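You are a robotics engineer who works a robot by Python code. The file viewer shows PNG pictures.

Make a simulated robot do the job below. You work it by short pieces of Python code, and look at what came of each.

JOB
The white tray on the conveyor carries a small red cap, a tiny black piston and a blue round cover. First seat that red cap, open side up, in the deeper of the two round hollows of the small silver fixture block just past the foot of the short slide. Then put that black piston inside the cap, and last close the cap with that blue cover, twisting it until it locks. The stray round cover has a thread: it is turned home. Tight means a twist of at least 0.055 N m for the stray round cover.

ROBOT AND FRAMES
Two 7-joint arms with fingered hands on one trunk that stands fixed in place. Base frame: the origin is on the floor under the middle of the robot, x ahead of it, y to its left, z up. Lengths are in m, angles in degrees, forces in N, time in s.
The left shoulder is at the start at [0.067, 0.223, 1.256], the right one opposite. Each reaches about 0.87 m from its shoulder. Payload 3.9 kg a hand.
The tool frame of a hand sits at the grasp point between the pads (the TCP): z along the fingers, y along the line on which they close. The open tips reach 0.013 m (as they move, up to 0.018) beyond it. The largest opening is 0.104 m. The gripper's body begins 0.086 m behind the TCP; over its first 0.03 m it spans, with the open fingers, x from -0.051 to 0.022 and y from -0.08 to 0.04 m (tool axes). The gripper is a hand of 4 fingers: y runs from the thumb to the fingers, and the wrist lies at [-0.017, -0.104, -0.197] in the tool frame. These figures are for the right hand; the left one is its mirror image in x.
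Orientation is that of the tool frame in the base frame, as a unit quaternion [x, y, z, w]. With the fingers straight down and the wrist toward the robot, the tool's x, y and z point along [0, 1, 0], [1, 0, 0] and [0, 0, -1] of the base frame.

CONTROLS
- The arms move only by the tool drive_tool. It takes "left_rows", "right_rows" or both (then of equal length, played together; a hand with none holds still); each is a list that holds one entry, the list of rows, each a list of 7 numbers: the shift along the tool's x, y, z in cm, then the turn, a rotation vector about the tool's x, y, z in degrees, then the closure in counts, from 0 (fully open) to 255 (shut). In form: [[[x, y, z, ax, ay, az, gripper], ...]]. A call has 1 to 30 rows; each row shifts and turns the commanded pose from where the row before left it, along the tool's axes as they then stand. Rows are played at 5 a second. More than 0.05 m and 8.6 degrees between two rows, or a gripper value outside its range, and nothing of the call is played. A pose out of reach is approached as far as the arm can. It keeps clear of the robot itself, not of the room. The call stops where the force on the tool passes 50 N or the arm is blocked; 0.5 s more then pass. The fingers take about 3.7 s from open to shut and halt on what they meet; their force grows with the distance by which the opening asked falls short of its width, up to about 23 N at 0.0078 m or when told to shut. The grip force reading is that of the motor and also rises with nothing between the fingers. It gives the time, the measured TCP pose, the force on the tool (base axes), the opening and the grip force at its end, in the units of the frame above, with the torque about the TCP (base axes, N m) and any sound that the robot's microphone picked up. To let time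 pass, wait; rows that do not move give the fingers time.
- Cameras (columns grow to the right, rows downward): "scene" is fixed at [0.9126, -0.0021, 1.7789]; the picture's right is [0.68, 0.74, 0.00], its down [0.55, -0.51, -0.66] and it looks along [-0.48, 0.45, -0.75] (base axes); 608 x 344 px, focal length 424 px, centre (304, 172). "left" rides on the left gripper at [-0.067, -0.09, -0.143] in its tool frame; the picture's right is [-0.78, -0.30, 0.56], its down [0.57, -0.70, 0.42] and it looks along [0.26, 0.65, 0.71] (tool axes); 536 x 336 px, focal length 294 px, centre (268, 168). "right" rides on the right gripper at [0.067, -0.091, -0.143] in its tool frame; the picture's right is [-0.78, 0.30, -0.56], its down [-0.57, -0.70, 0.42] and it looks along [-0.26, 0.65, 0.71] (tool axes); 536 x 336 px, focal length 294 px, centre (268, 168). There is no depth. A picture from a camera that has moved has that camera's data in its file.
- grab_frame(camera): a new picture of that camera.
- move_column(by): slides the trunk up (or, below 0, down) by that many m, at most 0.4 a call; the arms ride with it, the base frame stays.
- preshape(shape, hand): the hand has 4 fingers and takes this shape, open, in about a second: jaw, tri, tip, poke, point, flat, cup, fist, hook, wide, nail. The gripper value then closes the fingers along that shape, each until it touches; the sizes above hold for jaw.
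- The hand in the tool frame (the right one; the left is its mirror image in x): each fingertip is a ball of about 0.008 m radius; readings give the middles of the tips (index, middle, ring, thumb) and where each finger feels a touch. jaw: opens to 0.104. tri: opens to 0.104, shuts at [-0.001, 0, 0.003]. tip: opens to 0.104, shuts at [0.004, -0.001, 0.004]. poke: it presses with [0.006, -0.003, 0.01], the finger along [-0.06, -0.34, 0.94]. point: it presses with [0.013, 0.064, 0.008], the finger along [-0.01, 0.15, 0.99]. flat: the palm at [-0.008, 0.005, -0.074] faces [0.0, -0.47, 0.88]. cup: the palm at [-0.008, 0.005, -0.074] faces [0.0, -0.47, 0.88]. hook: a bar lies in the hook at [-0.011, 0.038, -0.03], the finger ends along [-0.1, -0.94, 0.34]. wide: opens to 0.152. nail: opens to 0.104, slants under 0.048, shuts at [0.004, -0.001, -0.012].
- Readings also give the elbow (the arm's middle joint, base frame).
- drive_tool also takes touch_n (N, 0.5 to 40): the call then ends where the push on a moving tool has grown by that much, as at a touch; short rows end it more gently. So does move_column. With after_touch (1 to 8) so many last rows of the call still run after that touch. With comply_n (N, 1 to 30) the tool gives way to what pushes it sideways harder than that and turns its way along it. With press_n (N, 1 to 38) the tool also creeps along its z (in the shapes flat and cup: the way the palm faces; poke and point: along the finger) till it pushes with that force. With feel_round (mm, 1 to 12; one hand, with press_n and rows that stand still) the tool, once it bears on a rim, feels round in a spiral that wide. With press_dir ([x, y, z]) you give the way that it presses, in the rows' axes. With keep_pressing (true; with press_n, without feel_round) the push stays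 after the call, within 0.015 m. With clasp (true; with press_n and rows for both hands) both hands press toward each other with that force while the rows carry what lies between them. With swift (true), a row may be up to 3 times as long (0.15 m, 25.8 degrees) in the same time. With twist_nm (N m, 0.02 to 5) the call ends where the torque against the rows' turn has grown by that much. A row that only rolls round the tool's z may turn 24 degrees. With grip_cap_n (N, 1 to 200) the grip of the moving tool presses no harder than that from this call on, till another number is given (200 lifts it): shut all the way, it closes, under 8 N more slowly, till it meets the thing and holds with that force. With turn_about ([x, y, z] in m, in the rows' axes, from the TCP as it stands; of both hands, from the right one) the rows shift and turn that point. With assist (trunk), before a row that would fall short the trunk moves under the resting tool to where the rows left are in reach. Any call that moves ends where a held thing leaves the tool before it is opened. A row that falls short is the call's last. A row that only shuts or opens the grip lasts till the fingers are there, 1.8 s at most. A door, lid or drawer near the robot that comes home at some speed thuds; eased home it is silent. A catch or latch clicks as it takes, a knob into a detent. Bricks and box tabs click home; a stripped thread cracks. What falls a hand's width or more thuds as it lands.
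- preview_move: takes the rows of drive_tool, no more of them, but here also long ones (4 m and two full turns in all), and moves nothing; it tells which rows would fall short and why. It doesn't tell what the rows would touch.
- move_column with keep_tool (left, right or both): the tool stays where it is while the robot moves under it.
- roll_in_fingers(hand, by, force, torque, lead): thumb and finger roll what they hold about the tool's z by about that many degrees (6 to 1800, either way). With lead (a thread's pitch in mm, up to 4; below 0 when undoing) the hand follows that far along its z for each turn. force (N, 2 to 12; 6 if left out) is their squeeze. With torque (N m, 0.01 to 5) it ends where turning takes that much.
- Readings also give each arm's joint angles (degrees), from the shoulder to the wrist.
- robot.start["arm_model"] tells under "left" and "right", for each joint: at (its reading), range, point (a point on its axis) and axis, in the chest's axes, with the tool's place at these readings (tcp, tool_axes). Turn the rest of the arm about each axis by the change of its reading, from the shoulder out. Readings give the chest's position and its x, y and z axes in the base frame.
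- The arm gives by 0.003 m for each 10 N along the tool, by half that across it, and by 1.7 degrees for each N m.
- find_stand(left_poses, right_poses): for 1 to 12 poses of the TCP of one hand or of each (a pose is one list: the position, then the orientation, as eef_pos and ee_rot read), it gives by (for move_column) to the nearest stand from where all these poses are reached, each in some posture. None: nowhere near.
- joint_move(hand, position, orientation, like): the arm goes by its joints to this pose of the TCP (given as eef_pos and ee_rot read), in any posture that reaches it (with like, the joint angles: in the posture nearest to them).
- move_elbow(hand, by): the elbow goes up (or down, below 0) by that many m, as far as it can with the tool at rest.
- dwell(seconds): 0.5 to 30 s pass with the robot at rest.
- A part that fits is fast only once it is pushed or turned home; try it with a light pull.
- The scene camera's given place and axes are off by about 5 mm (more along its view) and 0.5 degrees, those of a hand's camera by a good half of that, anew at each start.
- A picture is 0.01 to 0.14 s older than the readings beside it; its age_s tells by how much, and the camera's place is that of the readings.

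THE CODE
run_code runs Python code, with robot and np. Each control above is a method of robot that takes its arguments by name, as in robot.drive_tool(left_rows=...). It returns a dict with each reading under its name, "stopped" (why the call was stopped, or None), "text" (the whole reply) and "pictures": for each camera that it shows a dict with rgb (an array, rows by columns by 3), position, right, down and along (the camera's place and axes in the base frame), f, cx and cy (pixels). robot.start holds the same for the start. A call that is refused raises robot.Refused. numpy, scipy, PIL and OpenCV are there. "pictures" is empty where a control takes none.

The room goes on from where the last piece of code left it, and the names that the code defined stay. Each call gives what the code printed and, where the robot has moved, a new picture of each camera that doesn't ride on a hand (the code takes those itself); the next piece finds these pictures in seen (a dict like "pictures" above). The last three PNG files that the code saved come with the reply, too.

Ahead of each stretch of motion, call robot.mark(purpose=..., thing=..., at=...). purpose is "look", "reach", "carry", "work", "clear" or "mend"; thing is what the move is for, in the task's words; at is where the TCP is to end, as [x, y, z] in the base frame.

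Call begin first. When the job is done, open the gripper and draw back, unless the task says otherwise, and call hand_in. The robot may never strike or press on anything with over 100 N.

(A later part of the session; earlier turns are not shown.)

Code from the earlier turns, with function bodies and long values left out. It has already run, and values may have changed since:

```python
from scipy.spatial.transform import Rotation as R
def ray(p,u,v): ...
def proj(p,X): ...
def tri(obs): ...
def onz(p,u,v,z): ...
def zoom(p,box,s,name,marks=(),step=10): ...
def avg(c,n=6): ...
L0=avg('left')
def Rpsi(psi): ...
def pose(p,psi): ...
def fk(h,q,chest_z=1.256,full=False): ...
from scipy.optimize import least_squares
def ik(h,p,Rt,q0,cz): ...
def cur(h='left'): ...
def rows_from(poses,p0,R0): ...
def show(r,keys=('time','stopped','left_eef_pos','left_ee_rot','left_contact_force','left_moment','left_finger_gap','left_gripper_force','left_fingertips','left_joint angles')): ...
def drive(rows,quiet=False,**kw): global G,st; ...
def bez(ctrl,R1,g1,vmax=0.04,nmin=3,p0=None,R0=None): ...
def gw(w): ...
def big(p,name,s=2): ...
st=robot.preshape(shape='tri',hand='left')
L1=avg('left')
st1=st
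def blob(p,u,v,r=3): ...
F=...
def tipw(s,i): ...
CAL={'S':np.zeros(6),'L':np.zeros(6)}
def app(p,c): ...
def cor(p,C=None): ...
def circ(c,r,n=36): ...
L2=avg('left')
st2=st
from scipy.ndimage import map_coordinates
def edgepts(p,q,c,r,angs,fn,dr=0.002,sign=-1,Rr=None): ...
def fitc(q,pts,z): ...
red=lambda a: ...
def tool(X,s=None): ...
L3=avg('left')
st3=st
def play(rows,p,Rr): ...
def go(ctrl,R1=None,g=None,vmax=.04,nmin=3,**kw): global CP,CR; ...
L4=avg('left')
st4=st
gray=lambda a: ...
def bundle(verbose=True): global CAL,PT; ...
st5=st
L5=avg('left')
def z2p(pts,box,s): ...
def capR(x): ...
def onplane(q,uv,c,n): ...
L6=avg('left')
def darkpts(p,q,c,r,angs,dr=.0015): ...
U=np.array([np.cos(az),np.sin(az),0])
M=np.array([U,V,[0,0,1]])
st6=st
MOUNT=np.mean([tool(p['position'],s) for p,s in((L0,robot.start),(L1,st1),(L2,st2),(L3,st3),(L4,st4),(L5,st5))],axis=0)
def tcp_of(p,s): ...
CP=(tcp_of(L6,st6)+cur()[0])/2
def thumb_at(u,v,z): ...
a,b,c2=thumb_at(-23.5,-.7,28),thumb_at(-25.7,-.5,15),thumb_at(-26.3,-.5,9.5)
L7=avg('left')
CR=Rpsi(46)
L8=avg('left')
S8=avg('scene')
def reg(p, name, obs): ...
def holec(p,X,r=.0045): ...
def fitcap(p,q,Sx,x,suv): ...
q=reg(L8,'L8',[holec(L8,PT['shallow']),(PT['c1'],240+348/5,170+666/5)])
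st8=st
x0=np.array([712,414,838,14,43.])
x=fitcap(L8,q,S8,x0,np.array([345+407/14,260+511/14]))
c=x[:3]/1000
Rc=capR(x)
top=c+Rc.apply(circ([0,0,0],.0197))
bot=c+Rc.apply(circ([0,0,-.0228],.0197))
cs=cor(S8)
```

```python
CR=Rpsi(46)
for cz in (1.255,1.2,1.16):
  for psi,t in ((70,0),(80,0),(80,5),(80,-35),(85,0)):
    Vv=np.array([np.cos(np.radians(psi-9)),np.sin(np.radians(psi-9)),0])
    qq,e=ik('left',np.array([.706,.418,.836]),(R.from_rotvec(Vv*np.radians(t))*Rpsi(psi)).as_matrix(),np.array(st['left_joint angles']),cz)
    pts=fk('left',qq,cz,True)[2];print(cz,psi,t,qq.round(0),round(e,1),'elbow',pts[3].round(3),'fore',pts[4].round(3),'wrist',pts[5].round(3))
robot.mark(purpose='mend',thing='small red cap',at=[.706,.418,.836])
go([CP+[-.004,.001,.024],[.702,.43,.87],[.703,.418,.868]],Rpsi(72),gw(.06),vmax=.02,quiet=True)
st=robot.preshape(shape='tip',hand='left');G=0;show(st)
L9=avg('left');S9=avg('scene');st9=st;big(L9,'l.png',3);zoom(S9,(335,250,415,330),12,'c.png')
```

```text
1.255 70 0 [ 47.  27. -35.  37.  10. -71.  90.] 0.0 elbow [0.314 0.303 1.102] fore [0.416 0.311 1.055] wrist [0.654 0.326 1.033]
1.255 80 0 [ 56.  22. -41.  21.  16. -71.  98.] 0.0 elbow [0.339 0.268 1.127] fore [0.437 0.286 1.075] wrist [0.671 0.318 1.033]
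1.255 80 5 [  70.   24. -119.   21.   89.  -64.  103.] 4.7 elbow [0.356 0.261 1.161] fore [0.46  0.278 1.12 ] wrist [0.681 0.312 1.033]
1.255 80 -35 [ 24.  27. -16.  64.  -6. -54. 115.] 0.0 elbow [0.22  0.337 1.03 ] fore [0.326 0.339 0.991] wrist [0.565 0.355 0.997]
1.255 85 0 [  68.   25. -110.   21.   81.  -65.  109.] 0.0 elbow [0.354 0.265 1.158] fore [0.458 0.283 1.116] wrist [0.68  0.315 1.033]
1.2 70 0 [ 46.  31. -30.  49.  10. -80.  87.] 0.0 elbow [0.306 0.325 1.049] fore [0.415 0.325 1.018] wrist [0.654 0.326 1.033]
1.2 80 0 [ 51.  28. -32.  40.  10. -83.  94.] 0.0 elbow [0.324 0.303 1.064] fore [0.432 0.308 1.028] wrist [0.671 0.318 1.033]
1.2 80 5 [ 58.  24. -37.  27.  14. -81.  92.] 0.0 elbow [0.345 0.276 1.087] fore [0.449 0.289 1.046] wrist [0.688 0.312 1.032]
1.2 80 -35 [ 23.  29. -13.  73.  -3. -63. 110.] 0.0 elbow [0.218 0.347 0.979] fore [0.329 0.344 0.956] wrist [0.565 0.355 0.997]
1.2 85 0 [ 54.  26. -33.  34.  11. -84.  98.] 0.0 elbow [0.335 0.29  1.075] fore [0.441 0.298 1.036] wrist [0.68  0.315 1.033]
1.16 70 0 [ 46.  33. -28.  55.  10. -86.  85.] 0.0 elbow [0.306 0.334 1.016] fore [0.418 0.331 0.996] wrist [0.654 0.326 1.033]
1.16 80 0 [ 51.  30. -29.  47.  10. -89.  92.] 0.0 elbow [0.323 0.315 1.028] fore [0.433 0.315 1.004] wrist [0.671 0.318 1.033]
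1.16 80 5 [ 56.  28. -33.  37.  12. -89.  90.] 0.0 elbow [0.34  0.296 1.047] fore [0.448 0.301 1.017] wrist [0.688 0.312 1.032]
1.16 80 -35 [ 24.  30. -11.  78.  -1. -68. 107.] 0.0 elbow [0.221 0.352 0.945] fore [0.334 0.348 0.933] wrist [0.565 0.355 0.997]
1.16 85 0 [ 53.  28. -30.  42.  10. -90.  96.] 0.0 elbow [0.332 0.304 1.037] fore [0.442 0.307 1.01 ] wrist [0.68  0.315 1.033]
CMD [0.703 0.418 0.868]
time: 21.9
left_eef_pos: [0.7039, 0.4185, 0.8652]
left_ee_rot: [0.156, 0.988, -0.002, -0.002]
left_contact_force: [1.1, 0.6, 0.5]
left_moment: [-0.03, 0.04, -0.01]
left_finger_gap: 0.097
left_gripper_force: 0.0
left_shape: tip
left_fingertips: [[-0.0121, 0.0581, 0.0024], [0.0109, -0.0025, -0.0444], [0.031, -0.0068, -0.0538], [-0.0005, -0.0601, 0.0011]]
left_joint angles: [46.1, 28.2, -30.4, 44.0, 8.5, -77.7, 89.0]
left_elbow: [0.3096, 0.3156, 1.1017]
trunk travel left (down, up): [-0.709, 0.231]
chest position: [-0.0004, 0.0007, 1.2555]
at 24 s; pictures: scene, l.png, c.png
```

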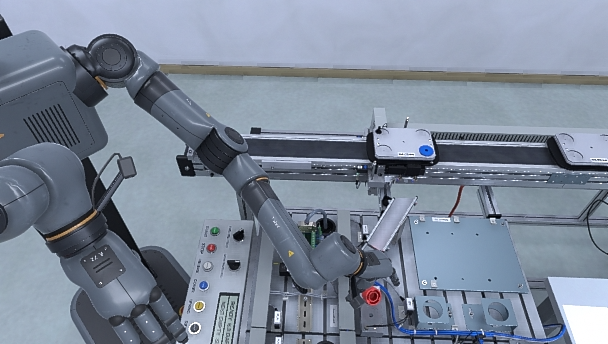

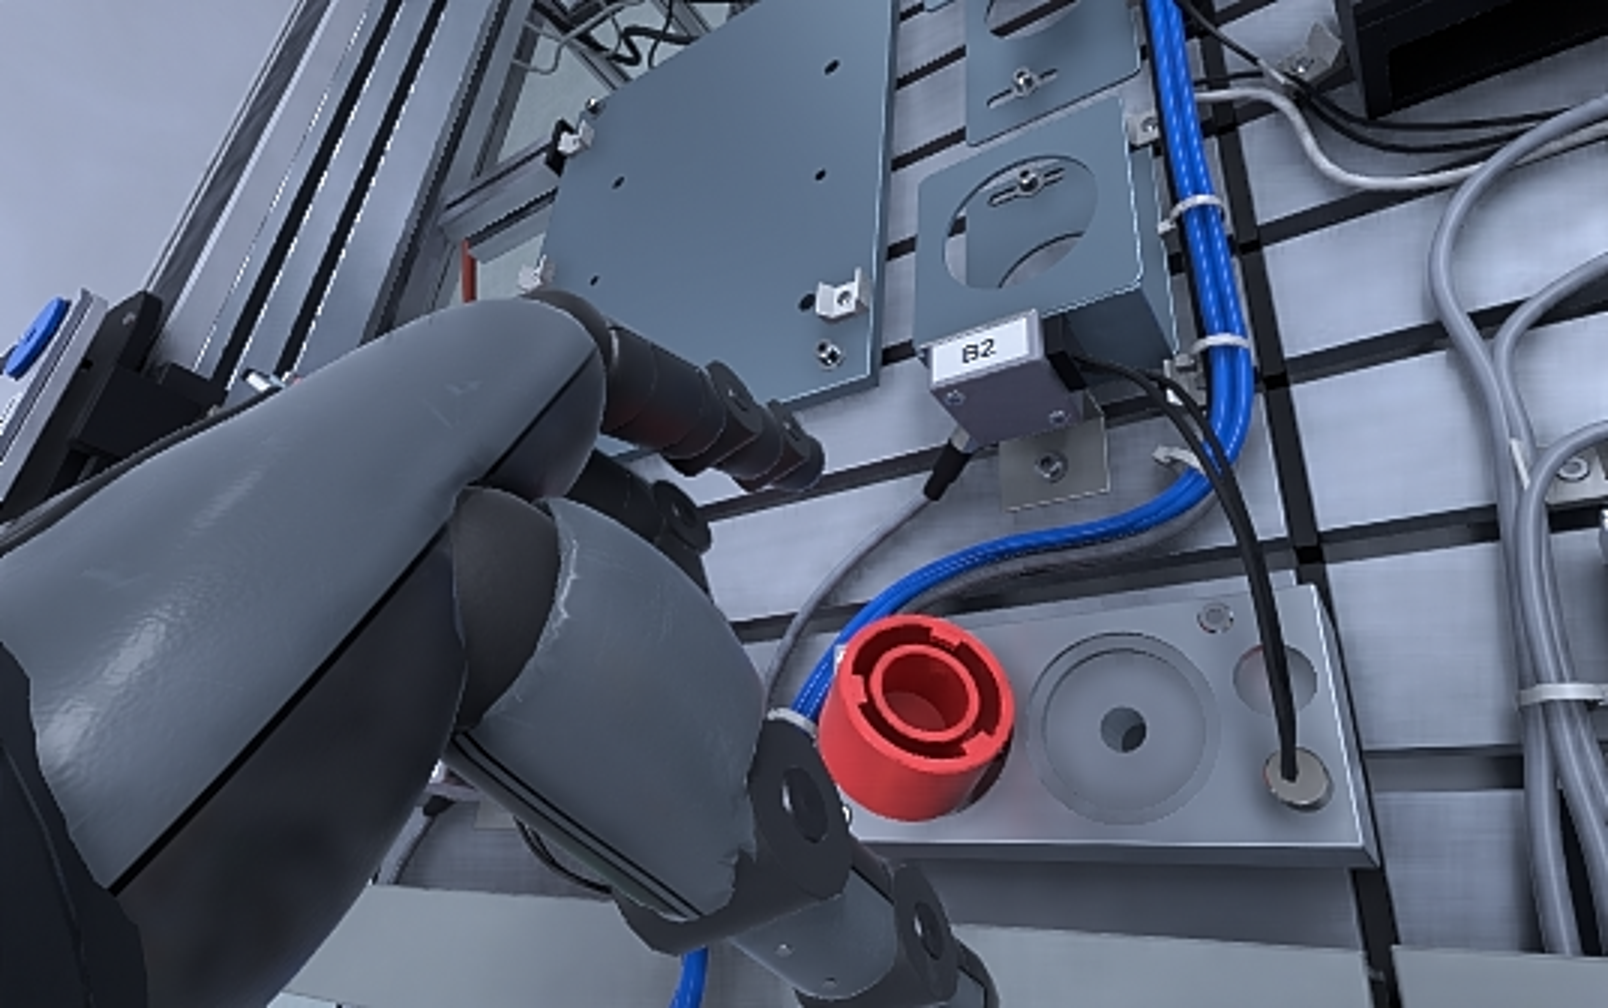

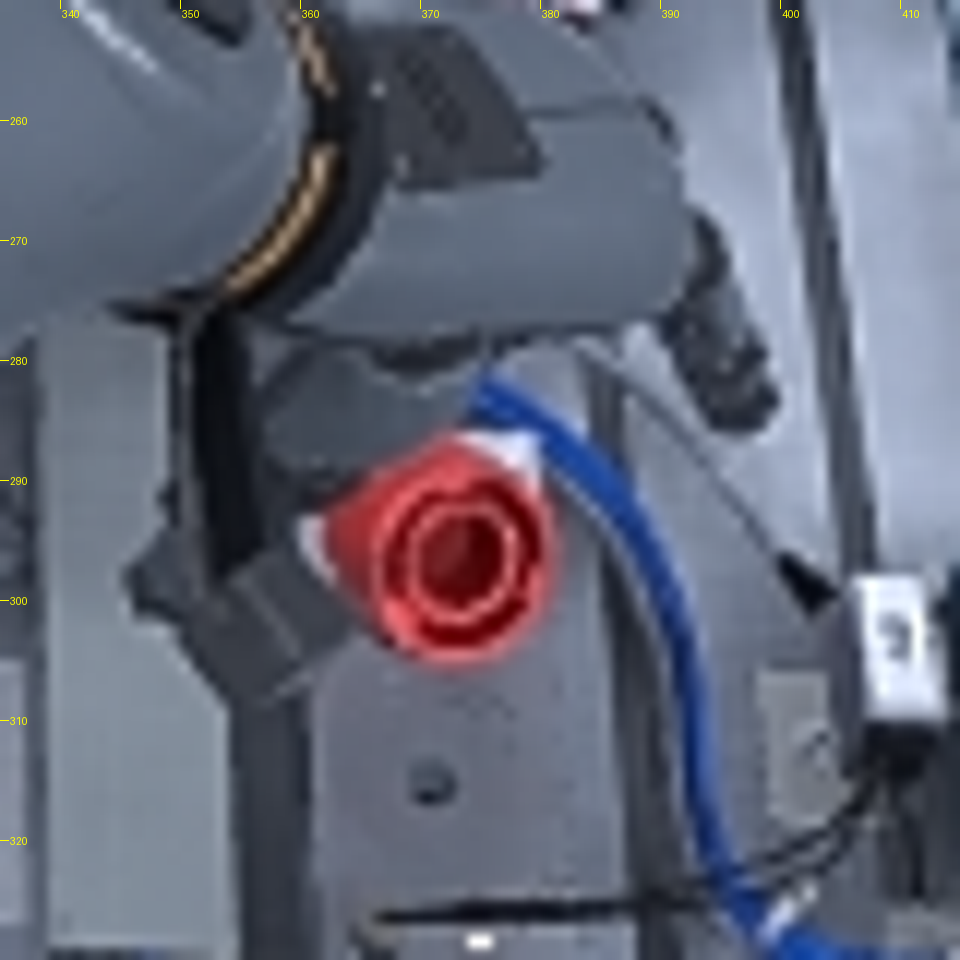

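```python
L9['k']='L9'
F['shallow'].append((L9,*holec(L9,PT['shallow'])[1:]));F['screw'].append((L9,1215/3,617/3))
for k in ('h1','h2','h3','h4'): F[k].append(blob(L9,*proj(cor(L9),PT[k]),4));print(k,F[k][-1][1:],proj(cor(L9),PT[k]))
F['shallow'].append((L8,*holec(L8,PT['shallow'])[1:]));F['c1'].append((L8,240+348/5,170+666/5))
bundle()
q=cor(L9)
c0=tri([(q,924/3,693/3),(cor(S9),335+462/12,250+556/12)]);print(c0)
x=fitcap(L9,q,S9,np.r_[c0[0]*1000,14,42.],np.array([335+462/12,250+556/12]))
c=x[:3]/1000;Rc=capR(x)
top=c+Rc.apply(circ([0,0,0],.0197));bot=c+Rc.apply(circ([0,0,-.0228],.0197))
zoom(L9,(250,180,380,300),8,'a.png',np.r_[proj(q,top),proj(q,bot)])
print(tcp_of(L9,st9),tcp_of(L8,st8))
zoom(L9,(0,85,60,145),14,'b.png')
```

```text
h1 (np.float64(206.2476714648603), np.float64(60.87933954276037)) [204.99501582  61.22421821]
h2 (np.float64(198.07860262008737), np.float64(93.54124211547793)) [196.65374038  93.97797555]
h3 (np.float64(277.2921606581176), np.float64(22.44055972255827)) [276.25484719  22.88699355]
h4 (np.float64(273.50541289023164), np.float64(58.46966263846929)) [272.48922797  58.67749491]
cost 40.78430540455502 92
{'S': array([  0.74,  -1.12, -10.46,  -0.13,   0.36,  -0.03]), 'L': array([-1.97, -2.07,  1.05, -0.34, -0.07,  0.17]), 'L0': array([ 0.16,  0.26,  0.35, -0.05,  0.03,  0.04]), 'L1': array([-0.26,  0.21, -0.01, -0.01, -0.03, -0.02]), 'L2': array([-0.38, -0.05,  0.19, -0.03, -0.01,  0.05]), 'L4': array([ 0.48,  0.83,  0.07, -0.03,  0.04,  0.04]), 'L6': array([-0.53, -0.73,  0.51,  0.02, -0.03, -0.03]), 'L8': array([ 0.47, -0.66, -0.9 ,  0.02,  0.04, -0.04]), 'L9': array([-0.46,  0.31, -0.18, -0.01, -0.07, -0.01])}
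deep [0.7046 0.4179 0.8059] [0.6 1.  1.5]
shallow [0.7343 0.3855 0.8148] [0.6 0.9 1.4]
c1 [0.666  0.4201 0.8189] [0.6 0.9 1.3]
c2 [0.7009 0.4561 0.818 ] [0.7 1.  1.5]
c3 [0.7468 0.3402 0.818 ] [0.7 0.9 1.6]
rim [0.7047 0.4185 0.8181] [0.6 1.  1.5]
pin [0.7094 0.4074 0.807 ] [0.8 1.  1.6]
cover [0.5562 0.7917 0.9535] [0.7 1.2 1.3]
trayhole [0.4915 0.7738 0.951 ] [0.6 1.3 1.5]
cap [0.4747 0.7093 0.9699] [0.5 1.  1.3]
h1 [0.7786 0.7799 0.7968] [0.8 1.3 1.4]
h2 [0.7304 0.7317 0.7971] [0.7 1.2 1.3]
h3 [0.8748 0.6839 0.7968] [0.8 1.4 1.4]
h4 [0.8268 0.6357 0.7969] [0.7 1.2 1.3]
screw [0.7647 0.3847 0.8199] [0.7 1.  1.6]
led [0.7611 0.3684 0.8164] [0.7 1.  1.6]
(array([0.71070788, 0.41900287, 0.82993574]), [array([-0.3,  0.1]), array([0.1, 0.1])])
[712.4 415.5 836.1  17.5  40.5] 40.2 az -23.36140049447968 tilt 44.06231691286081
[0.70232113 0.41788451 0.86550114] [0.69900833 0.44536058 0.8422884 ]
at 24 s; pictures: a.png, b.png
```

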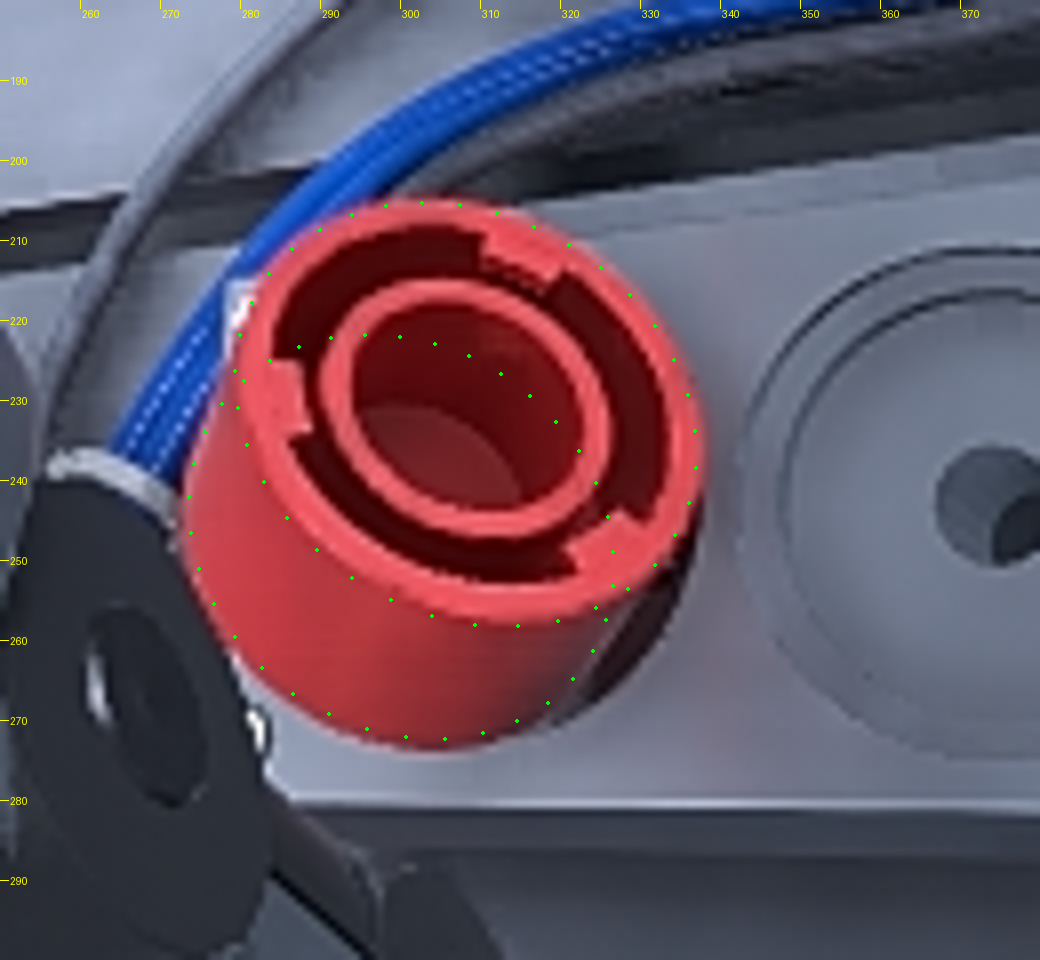

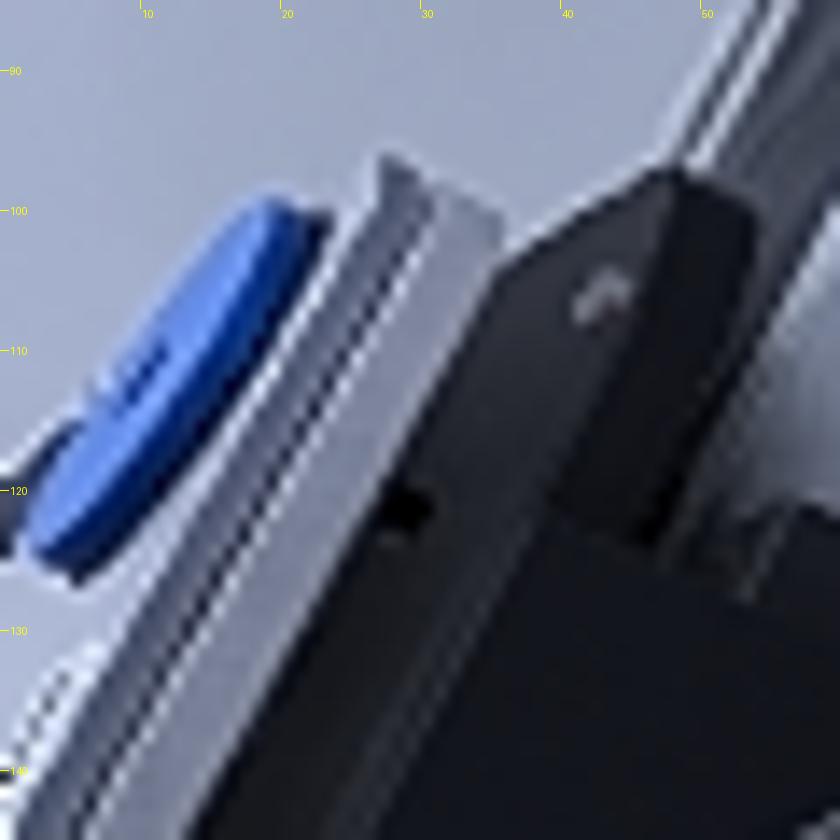

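```python
CP=tcp_of(L9,st9)
n=Rc.apply([0,0,1]);az=np.arctan2(n[1],n[0]);U=np.array([np.cos(az),np.sin(az),0]);V=np.array([-U[1],U[0],0]);M=np.array([U,V,[0,0,1]])
pc=c-n*.0075;PM=np.array([-.0045,-.0005,.0033]);R1=Rpsi(75)
tg=pc-R1.apply(PM);print(tg)
rows=bez([tg+[0,0,.02],tg],R1,gw(.052),.012,9,CP,CR)
print(robot.preview_move(left_rows=[rows])['text'])
robot.mark(purpose='mend',thing='small red cap',at=list(map(float,tg)))
go([tg+[0,0,.02],tg],R1,gw(.052),.012,9,touch_n=4)
L10=avg('left');S10=avg('scene');st10=st
q=reg(L10,'L10',[holec(L10,PT['shallow'])]+[(PT[k],*blob(L10,*proj(cor(L10),PT[k]),4)[1:]) for k in('h1','h4')])
print(tcp_of(L10,st),'pinch centre in tool',cur()[1].inv().apply(pc-tcp_of(L10,st)))
zoom(L10,(220,160,380,310),7,'a.png',np.r_[proj(q,top),[proj(q,tipw(st,i)) for i in (0,3)]]);zoom(S10,(335,250,415,330),12,'c.png')
```

```text
[0.7034324  0.41916707 0.8340064 ]
every row is in reach
left fingertips at the last pose, as now bent (base frame): [[0.731, 0.472, 0.831], [0.693, 0.418, 0.879], [0.674, 0.42, 0.888], [0.689, 0.361, 0.833]]
time: 28.6
left_eef_pos: [0.7047, 0.4187, 0.8338]
left_ee_rot: [0.131, 0.991, -0.003, -0.002]
left_contact_force: [-0.2, -0.2, 0.4]
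left_moment: [0.01, -0.02, -0.02]
left_finger_gap: 0.0553
left_gripper_force: 0.6
left_shape: tip
left_fingertips: [[-0.0107, 0.0328, 0.0037], [0.0116, -0.0045, -0.0447], [0.031, -0.0068, -0.0538], [0.0, -0.0372, 0.0029]]
left_joint angles: [50.5, 23.8, -33.2, 30.1, 9.2, -71.4, 92.4]
left_elbow: [0.324, 0.2858, 1.1106]
left joints allow a turn about the tool's z of: [100.0, 0.0]
trunk travel left (down, up): [-0.709, 0.231]
chest position: [-0.0005, 0.0007, 1.2555]
CMD [0.7034 0.4192 0.834 ]
L10 [ 0.97  1.67 -1.32 -0.04  0.02 -0.  ] 4.7
[0.7042848  0.41874683 0.8340725 ] pinch centre in tool [-0.00357891 -0.00028916  0.00335668]
at 29 s; pictures: scene, a.png, c.png
```

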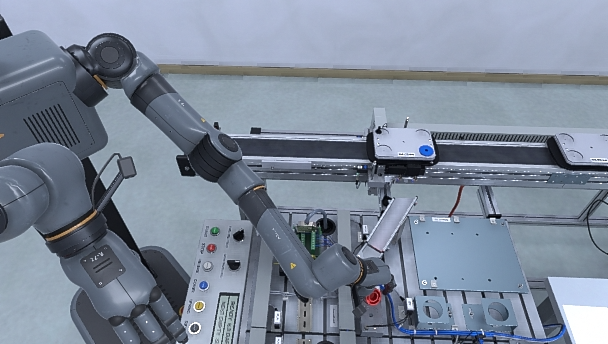

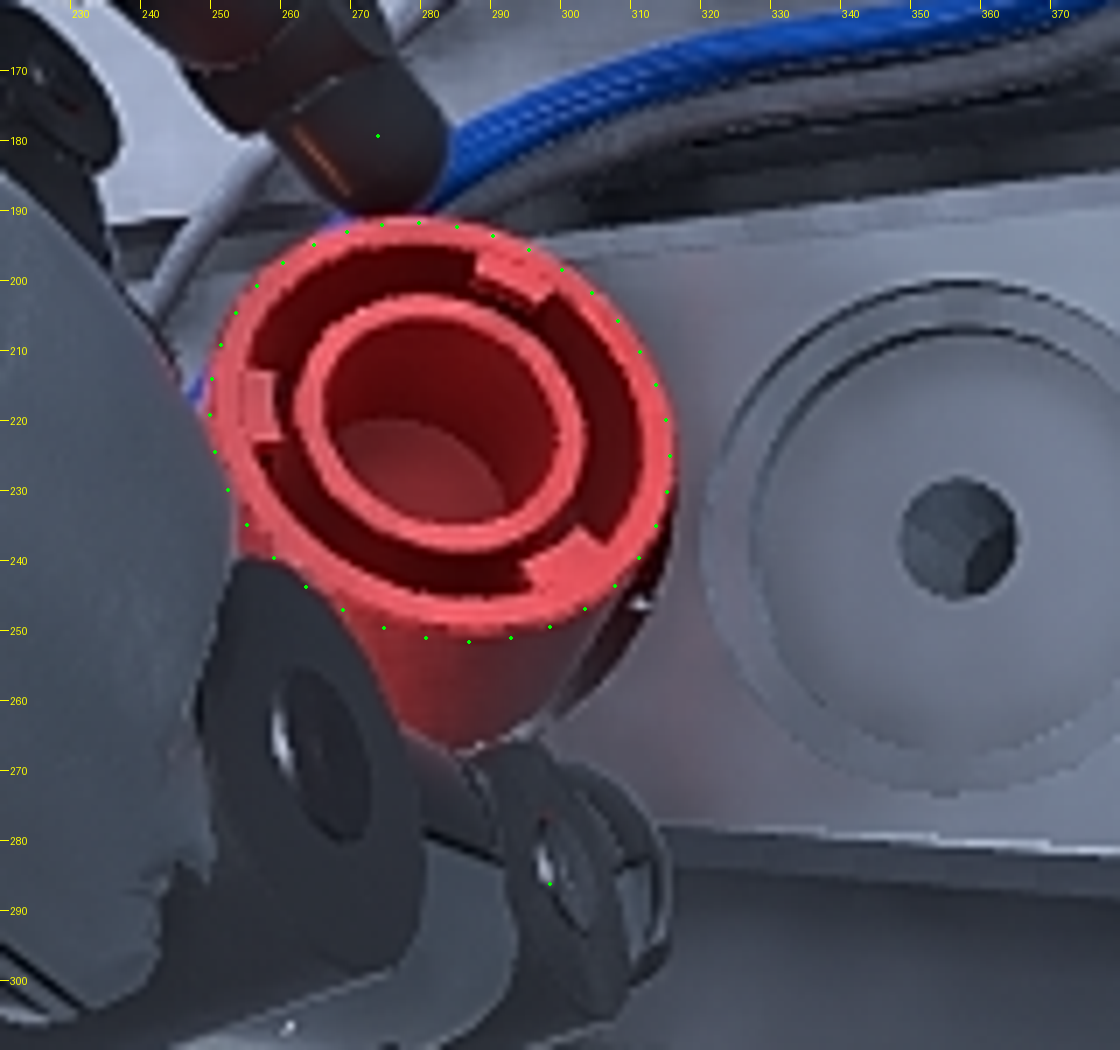

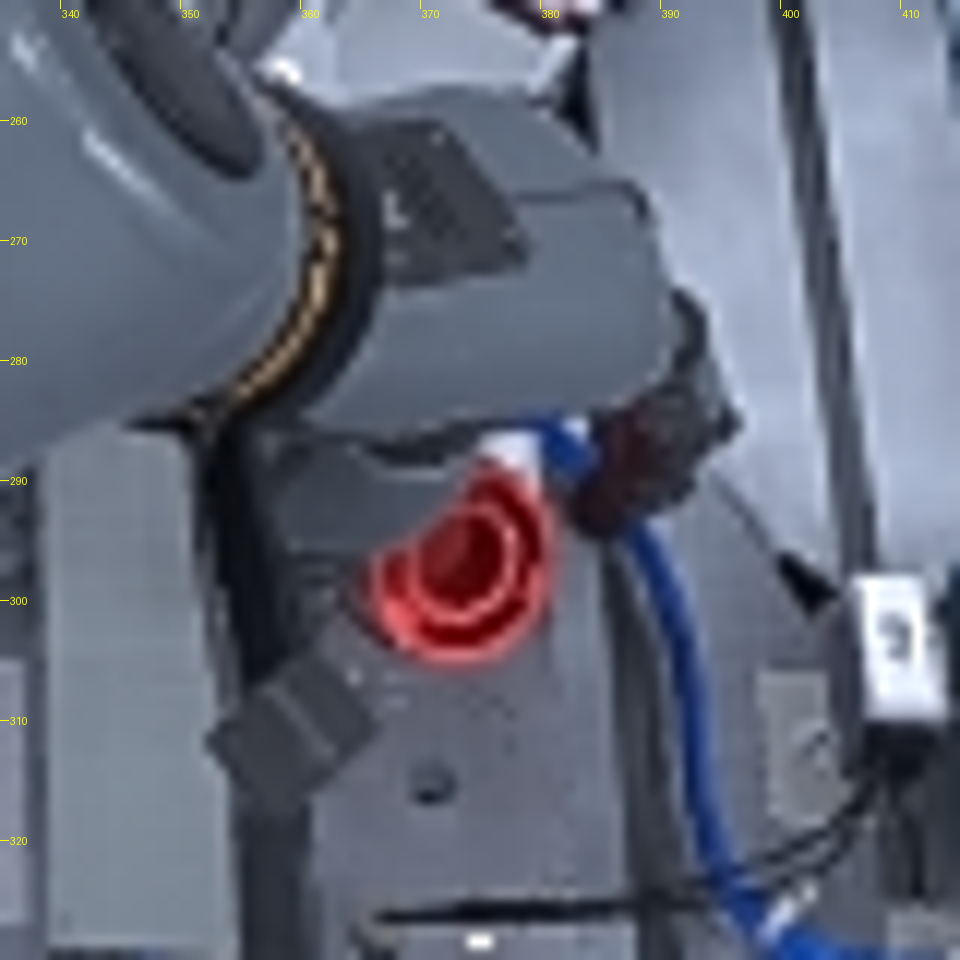

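```python
drive([[0.05,0,0,0,0,0,gw(.044)],[0,0,0,0,0,0,gw(.028)]],grip_cap_n=4);CP=CP+CR.apply([.0005,0,0])
L11=avg('left');S11=avg('scene');st11=st
q=reg(L11,'L11',[holec(L11,PT['shallow'])]+[(PT[k],*blob(L11,*proj(cor(L11),PT[k]),4)[1:]) for k in('h1','h4')])
zoom(L11,(220,160,380,310),7,'a.png',np.r_[proj(q,top),[proj(q,tipw(st,i)) for i in (0,3)]])
```

```text
time: 30.1
left_eef_pos: [0.7046, 0.4189, 0.8337]
left_ee_rot: [0.131, 0.991, -0.003, -0.002]
left_contact_force: [0.0, 0.1, 0.2]
left_moment: [-0.02, -0.01, 0.01]
left_finger_gap: 0.0371
left_gripper_force: 4.2
left_shape: tip
left_fingertips: [[-0.01, 0.0244, 0.0038], [0.0107, -0.0037, -0.0498], [0.0307, -0.0073, -0.0564], [0.0003, -0.0272, 0.0031]]
left_touch: [[-0.0072, 0.017, 0.0039], -, -, [-0.0015, -0.0208, 0.0032]]
left_joint angles: [50.5, 23.8, -33.2, 30.1, 9.2, -71.4, 92.3]
left_elbow: [0.324, 0.2858, 1.1106]
left joints allow a turn about the tool's z of: [100.0, 0.0]
trunk travel left (down, up): [-0.709, 0.231]
chest position: [-0.0004, 0.0008, 1.2555]
L11 [ 1.    1.67 -1.21 -0.04  0.03  0.  ] 4.5
at 30 s; pictures: scene, a.png
```

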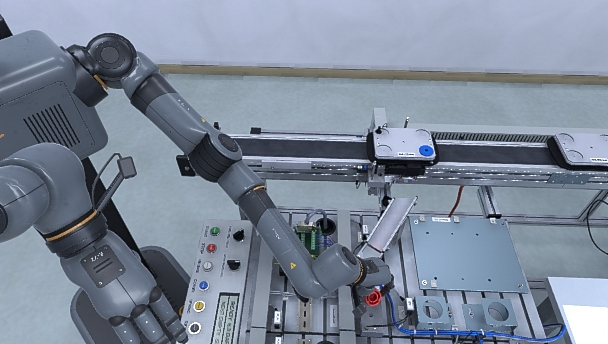

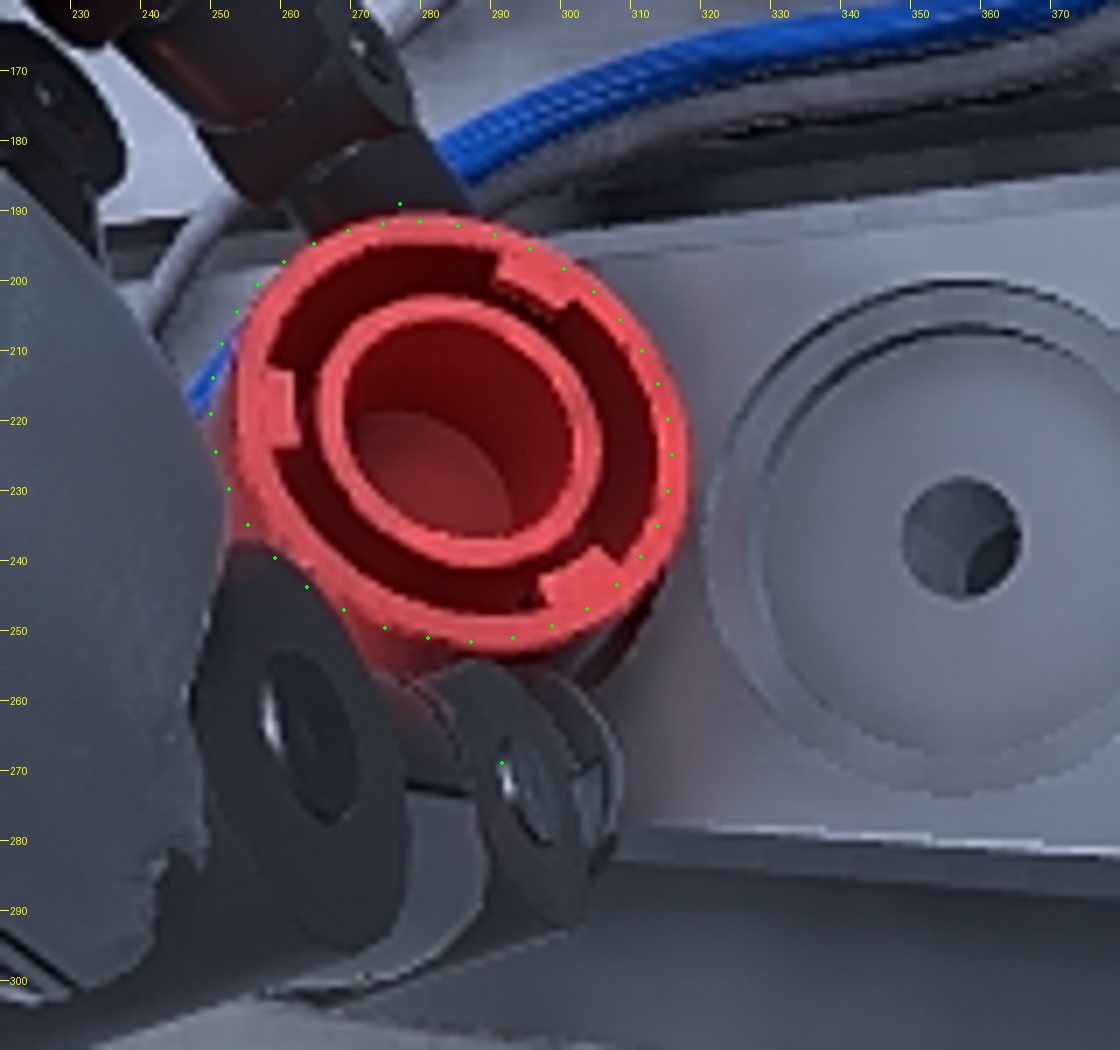

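```python
ft=np.array(st['left_fingertips']);PM=(ft[0]+ft[3])/2;print(PM)
CP=(tcp_of(L11,st)+cur()[0])/2
ax=CR.apply(ft[0]-ft[3]);ax[2]=0;ax/=np.linalg.norm(ax)
p0=CP+CR.apply(PM);p1=PT['rim']+[0,0,.021]
N=12;ps=[]
for i in range(1,N+1):
    t=i/N;e=3*t*t-2*t**3;tz=min(1,t*2.5);ez=3*tz*tz-2*tz**3
    p=p0+(p1-p0)*[e,e,ez];Rr=R.from_rotvec(ax*np.radians(-42*e))*CR
    ps.append((p-Rr.apply(PM),Rr,G))
rows=rows_from(ps,CP,CR);print(robot.preview_move(left_rows=[rows])['text'])
robot.mark(purpose='mend',thing='small red cap',at=list(map(float,ps[-1][0])))
drive(rows,touch_n=5)
if st['stopped']: CP,CR=cur()
else: CP,CR=ps[-1][:2]
L12=avg('left');S12=avg('scene');st12=st;q=cor(L12);cs=cor(S12)
c=cur()[0]+cur()[1].apply(PM)+[0,0,.0075];print(CP,c-PT['rim'])
zoom(L12,(200,160,360,310),7,'a.png',np.r_[proj(q,circ(c,.0197)),proj(q,circ(PT['rim'],.021))]);zoom(S12,(335,250,415,330),12,'c.png',np.r_[proj(cs,circ(PT['rim']+[0,0,.0285],.0197))])
```

```text
[-0.00485 -0.0014   0.00345]
every row is in reach
left fingertips at the last pose, as now bent (base frame): [[0.715, 0.442, 0.838], [0.66, 0.434, 0.869], [0.64, 0.436, 0.863], [0.692, 0.394, 0.84]]
time: 32.8
left_eef_pos: [0.6986, 0.4206, 0.8381]
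left_ee_rot: [0.121, 0.927, -0.117, 0.336]
left_contact_force: [0.3, 0.0, 0.4]
left_moment: [-0.04, 0.0, -0.02]
left_finger_gap: 0.0369
left_gripper_force: 3.2
left_shape: tip
left_fingertips: [[-0.01, 0.0244, 0.0038], [0.0113, -0.003, -0.053], [0.0299, -0.0057, -0.0606], [0.0003, -0.0272, 0.0031]]
left_touch: [[-0.0083, 0.0182, 0.004], -, -, [-0.001, -0.0207, 0.0031]]
left_joint angles: [18.5, 31.9, -16.7, 69.1, 0.3, -45.2, 113.9]
left_elbow: [0.1912, 0.361, 1.0302]
left joints allow a turn about the tool's z of: [100.0, -80.0]
trunk travel left (down, up): [-0.709, 0.231]
chest position: [-0.0005, 0.0008, 1.2555]
[0.6994815  0.421539   0.83833211] [-0.00087522 -0.00093659  0.02823541]
at 33 s; pictures: scene, a.png, c.png
```

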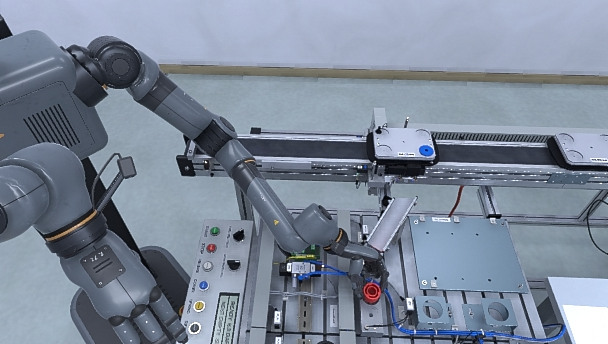

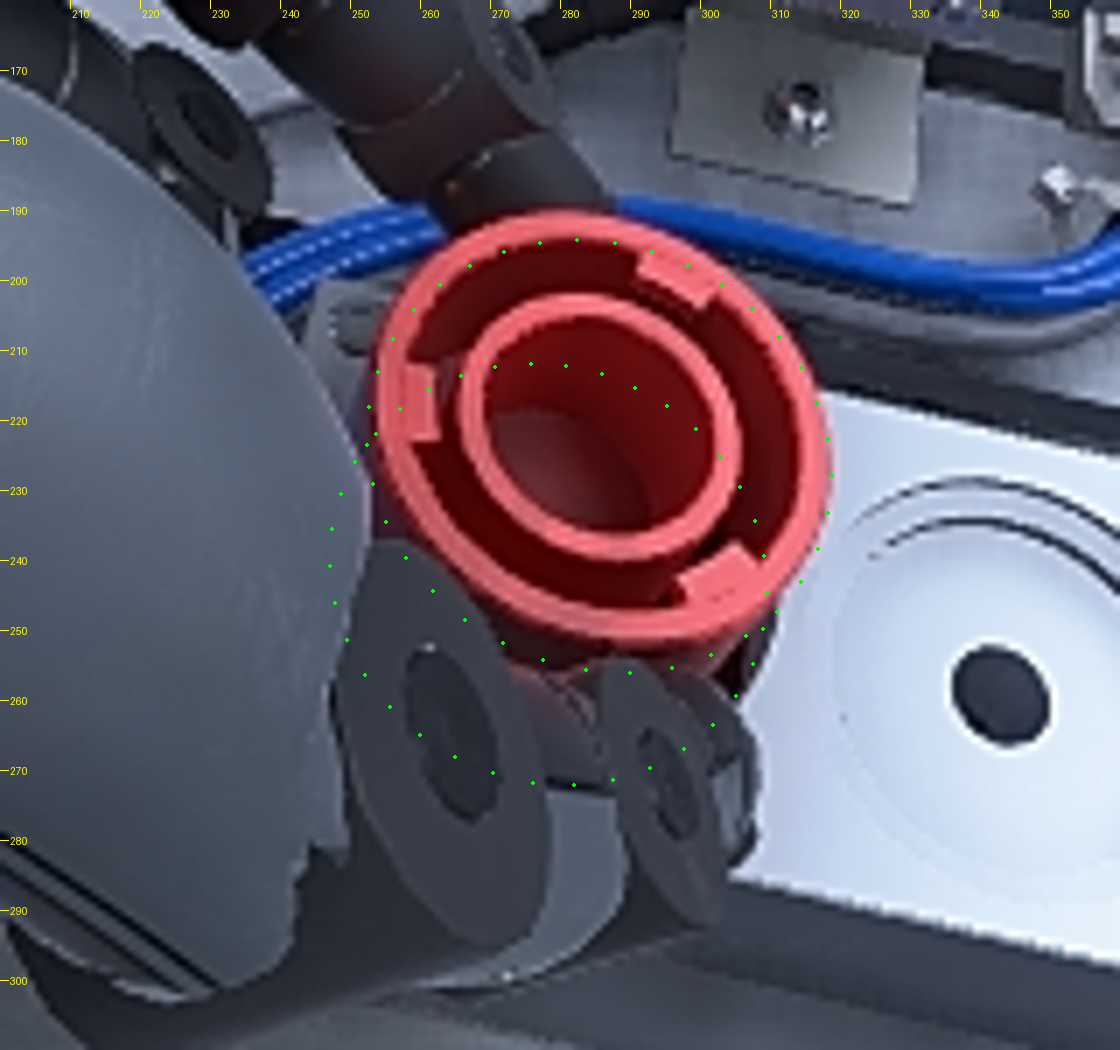

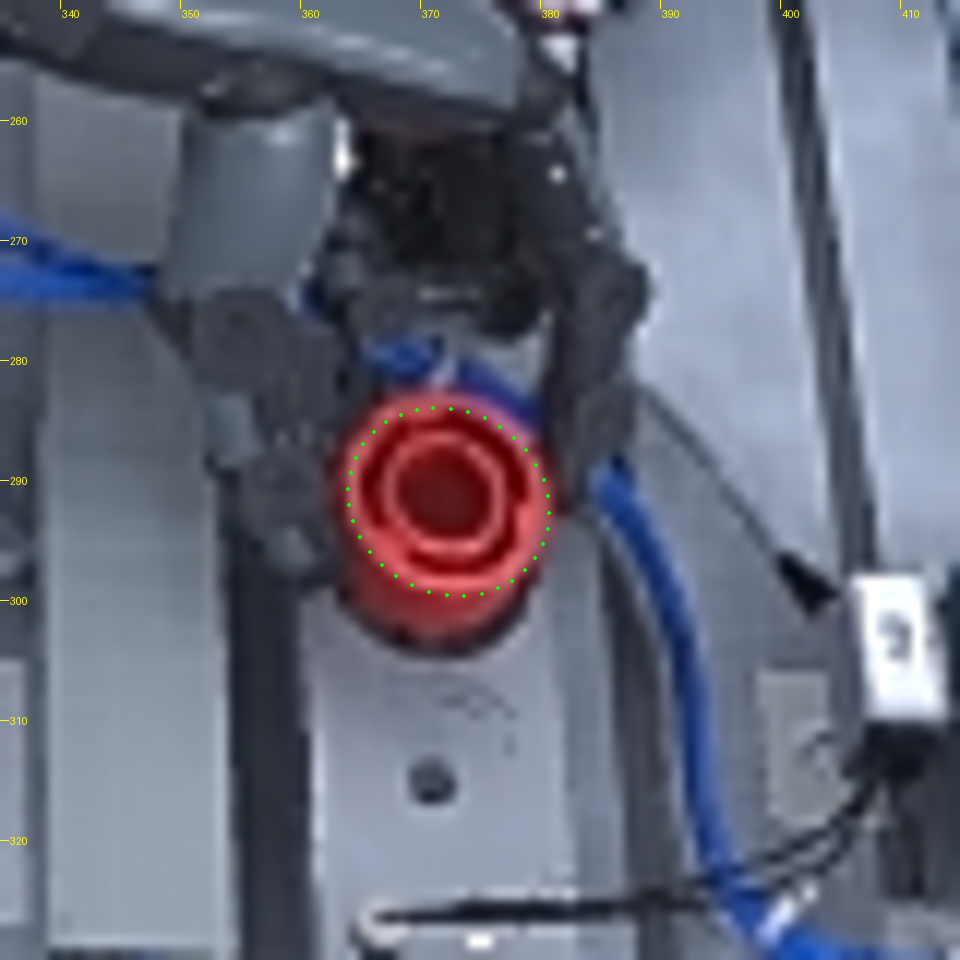

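```python
q=reg(L12,'L12',[holec(L12,PT['shallow'])])
def scen_c(Sx,c):
    cs=cor(Sx);cc=np.array(c)
    rf=lambda a:a[...,0]
    img=Sx['rgb'].astype(float)[...,0]
    def f(d):
        r=[]
        for rad,sg in((.011,-1),(.0075,.5),(.0145,.5)):
            uv=proj(cs,circ(cc,rad,48))+d;r.append(sg*map_coordinates(img,[uv[:,1]-.5,uv[:,0]-.5],order=3).mean())
        return sum(r)
    from scipy.optimize import minimize
    d=minimize(f,[0,0],method='Nelder-Mead',options=dict(initial_simplex=[[0,0],[.5,0],[0,.5]])).x
    return proj(cs,cc)+d
def fitcap2(p,q,Sx,x,angs=range(0,360,10),suv=None):
    cs=cor(Sx);suv=scen_c(Sx,x[:3]/1000) if suv is None else suv
    for it in range(4):
        c=x[:3]/1000;Rc=capR(x)
        e1=edgepts(p,q,c,.0099,angs,red,.0018,1,Rc)
        e2=edgepts(p,q,c,.017,angs,red,.0015,1,Rc)
        def f(x):
            c=x[:3]/1000;n=capR(x).apply([0,0,1])
            r=[(np.linalg.norm(onplane(q,uv,c,n)-c)-.00995)*1000/.3 for uv in e1]+[(np.linalg.norm(onplane(q,uv,c,n)-c)-.0171)*1000/.3 for uv in e2]
            return np.r_[r,np.tile((proj(cs,c)-suv)/.2,8)]
        s=least_squares(f,x,loss='cauchy');x=s.x
    n=capR(x).apply([0,0,1]);print('rel rim',(x[:3]-PT['rim']*1000).round(1),round(s.cost,1),'az',np.degrees(np.arctan2(n[1],n[0])).round(),'tilt',np.degrees(np.arccos(n[2])).round(1),suv.round(2))
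    return x
c0=tri([(q,200+600/7,160+427/7),(cor(S12),335+444/12,250+494/12)]);print(c0)
x=fitcap2(L12,q,S12,np.r_[c0[0]*1000,0,2.])
c=x[:3]/1000;Rc=capR(x);print('bottom centre rel',(c+Rc.apply([0,0,-.0228])-PT['rim'])*1000)
zoom(L12,(200,160,360,310),7,'a.png',np.r_[proj(q,c+Rc.apply(circ([0,0,0],.0198))),proj(q,circ(PT['rim'],.021))])
```

```text
L12 [-0.64  0.51 -0.   -0.03 -0.03  0.02] 0.7
(array([0.70323856, 0.41854229, 0.84706455]), [array([-0.1, -0.3]), array([-0.,  0.])])
rel rim [-1.3  0.2 29.4] 31.4 az -60.0 tilt 5.2 [372.07 291.22]
bottom centre rel [-2.28357937  1.98327942  6.67394979]
at 33 s; pictures: a.png
```

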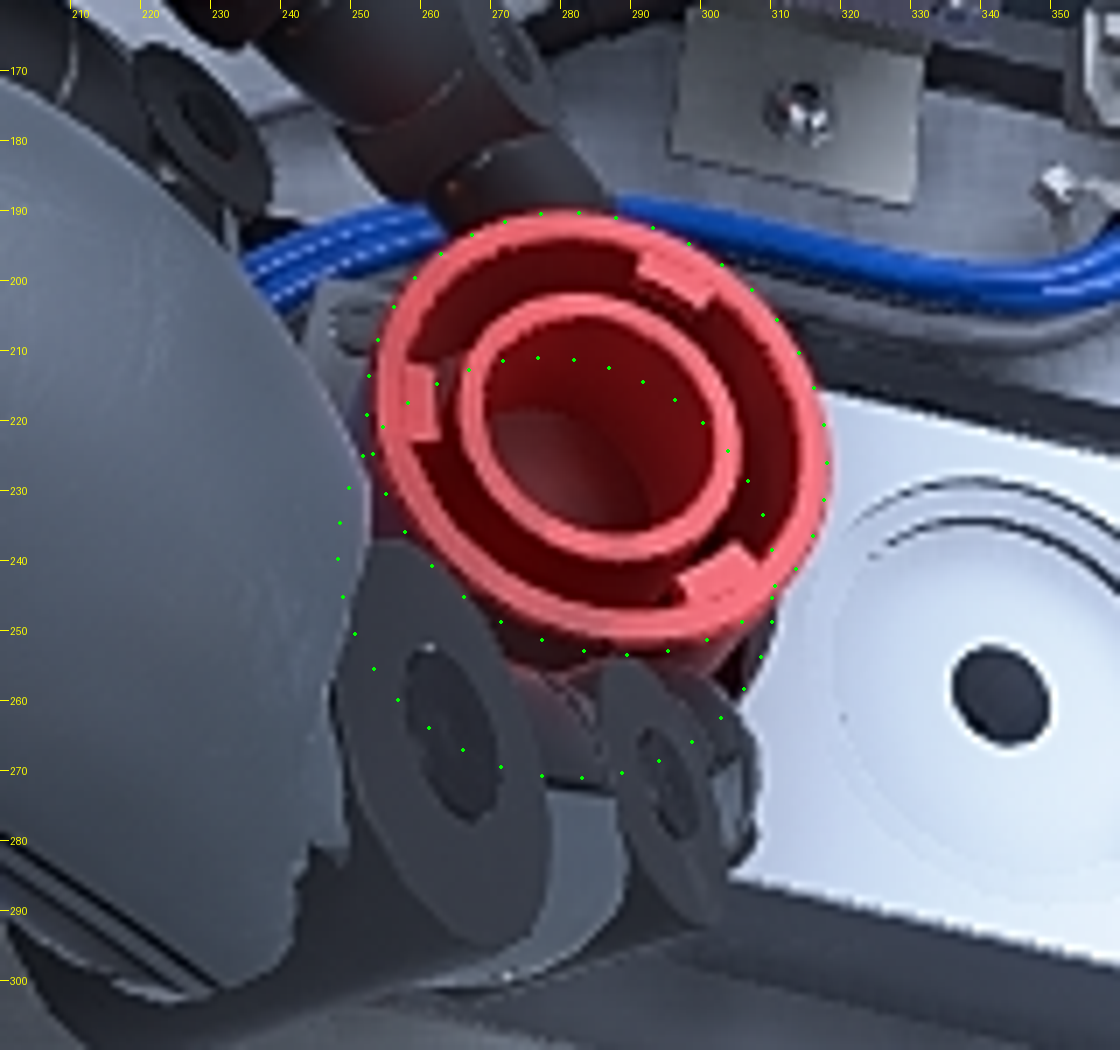

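```python
d=np.array([.0021,-.0012,0])
robot.mark(purpose='carry',thing='small red cap',at=list(map(float,CP+d+[0,0,-.013])))
go([CP+d+[0,0,-.001],CP+d+[0,0,-.003],CP+d+[0,0,-.013]],vmax=.0025,touch_n=2.5)
L13=avg('left');S13=avg('scene');q=reg(L13,'L13',[holec(L13,PT['shallow'])])
x[:3]+=(cur()[0]-np.array(st12['left_eef_pos']))*1000
x=fitcap2(L13,q,S13,x)
zoom(L13,(200,160,360,310),7,'a.png',np.r_[proj(q,circ(PT['rim'],.021))]);zoom(S13,(335,250,415,330),12,'c.png')
```

```text
time: 35.2
left_eef_pos: [0.7015, 0.4202, 0.8275]
left_ee_rot: [0.122, 0.927, -0.115, 0.336]
left_contact_force: [1.1, 0.1, 1.0]
left_moment: [0.02, -0.03, 0.03]
left_finger_gap: 0.0367
left_gripper_force: 4.6
left_shape: tip
left_fingertips: [[-0.0093, 0.0226, 0.0041], [0.0113, -0.003, -0.053], [0.0299, -0.0057, -0.0606], [0.0003, -0.0272, 0.0031]]
left_touch: [[-0.0063, 0.0191, 0.0064], -, -, [-0.0023, -0.0221, 0.0031]]
left_joint angles: [19.3, 30.8, -17.0, 66.1, -1.0, -43.2, 114.6]
left_elbow: [0.1974, 0.3564, 1.029]
left joints allow a turn about the tool's z of: [90.0, -80.0]
trunk travel left (down, up): [-0.709, 0.231]
chest position: [-0.0006, 0.0006, 1.2555]
stopped in row 9 (left hand): the force on the tool changed by as much as was asked; the commanded pose now lies on the row's line, as far along as the tool got
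CMD [0.7015 0.4202 0.8275]
L13 [ 0.25  0.69 -0.27 -0.04  0.02  0.01] 0.6
rel rim [ 1.4 -1.7 17.5] 36.0 az -55.0 tilt 4.6 [371.84 294.66]
at 35 s; pictures: scene, a.png, c.png
```

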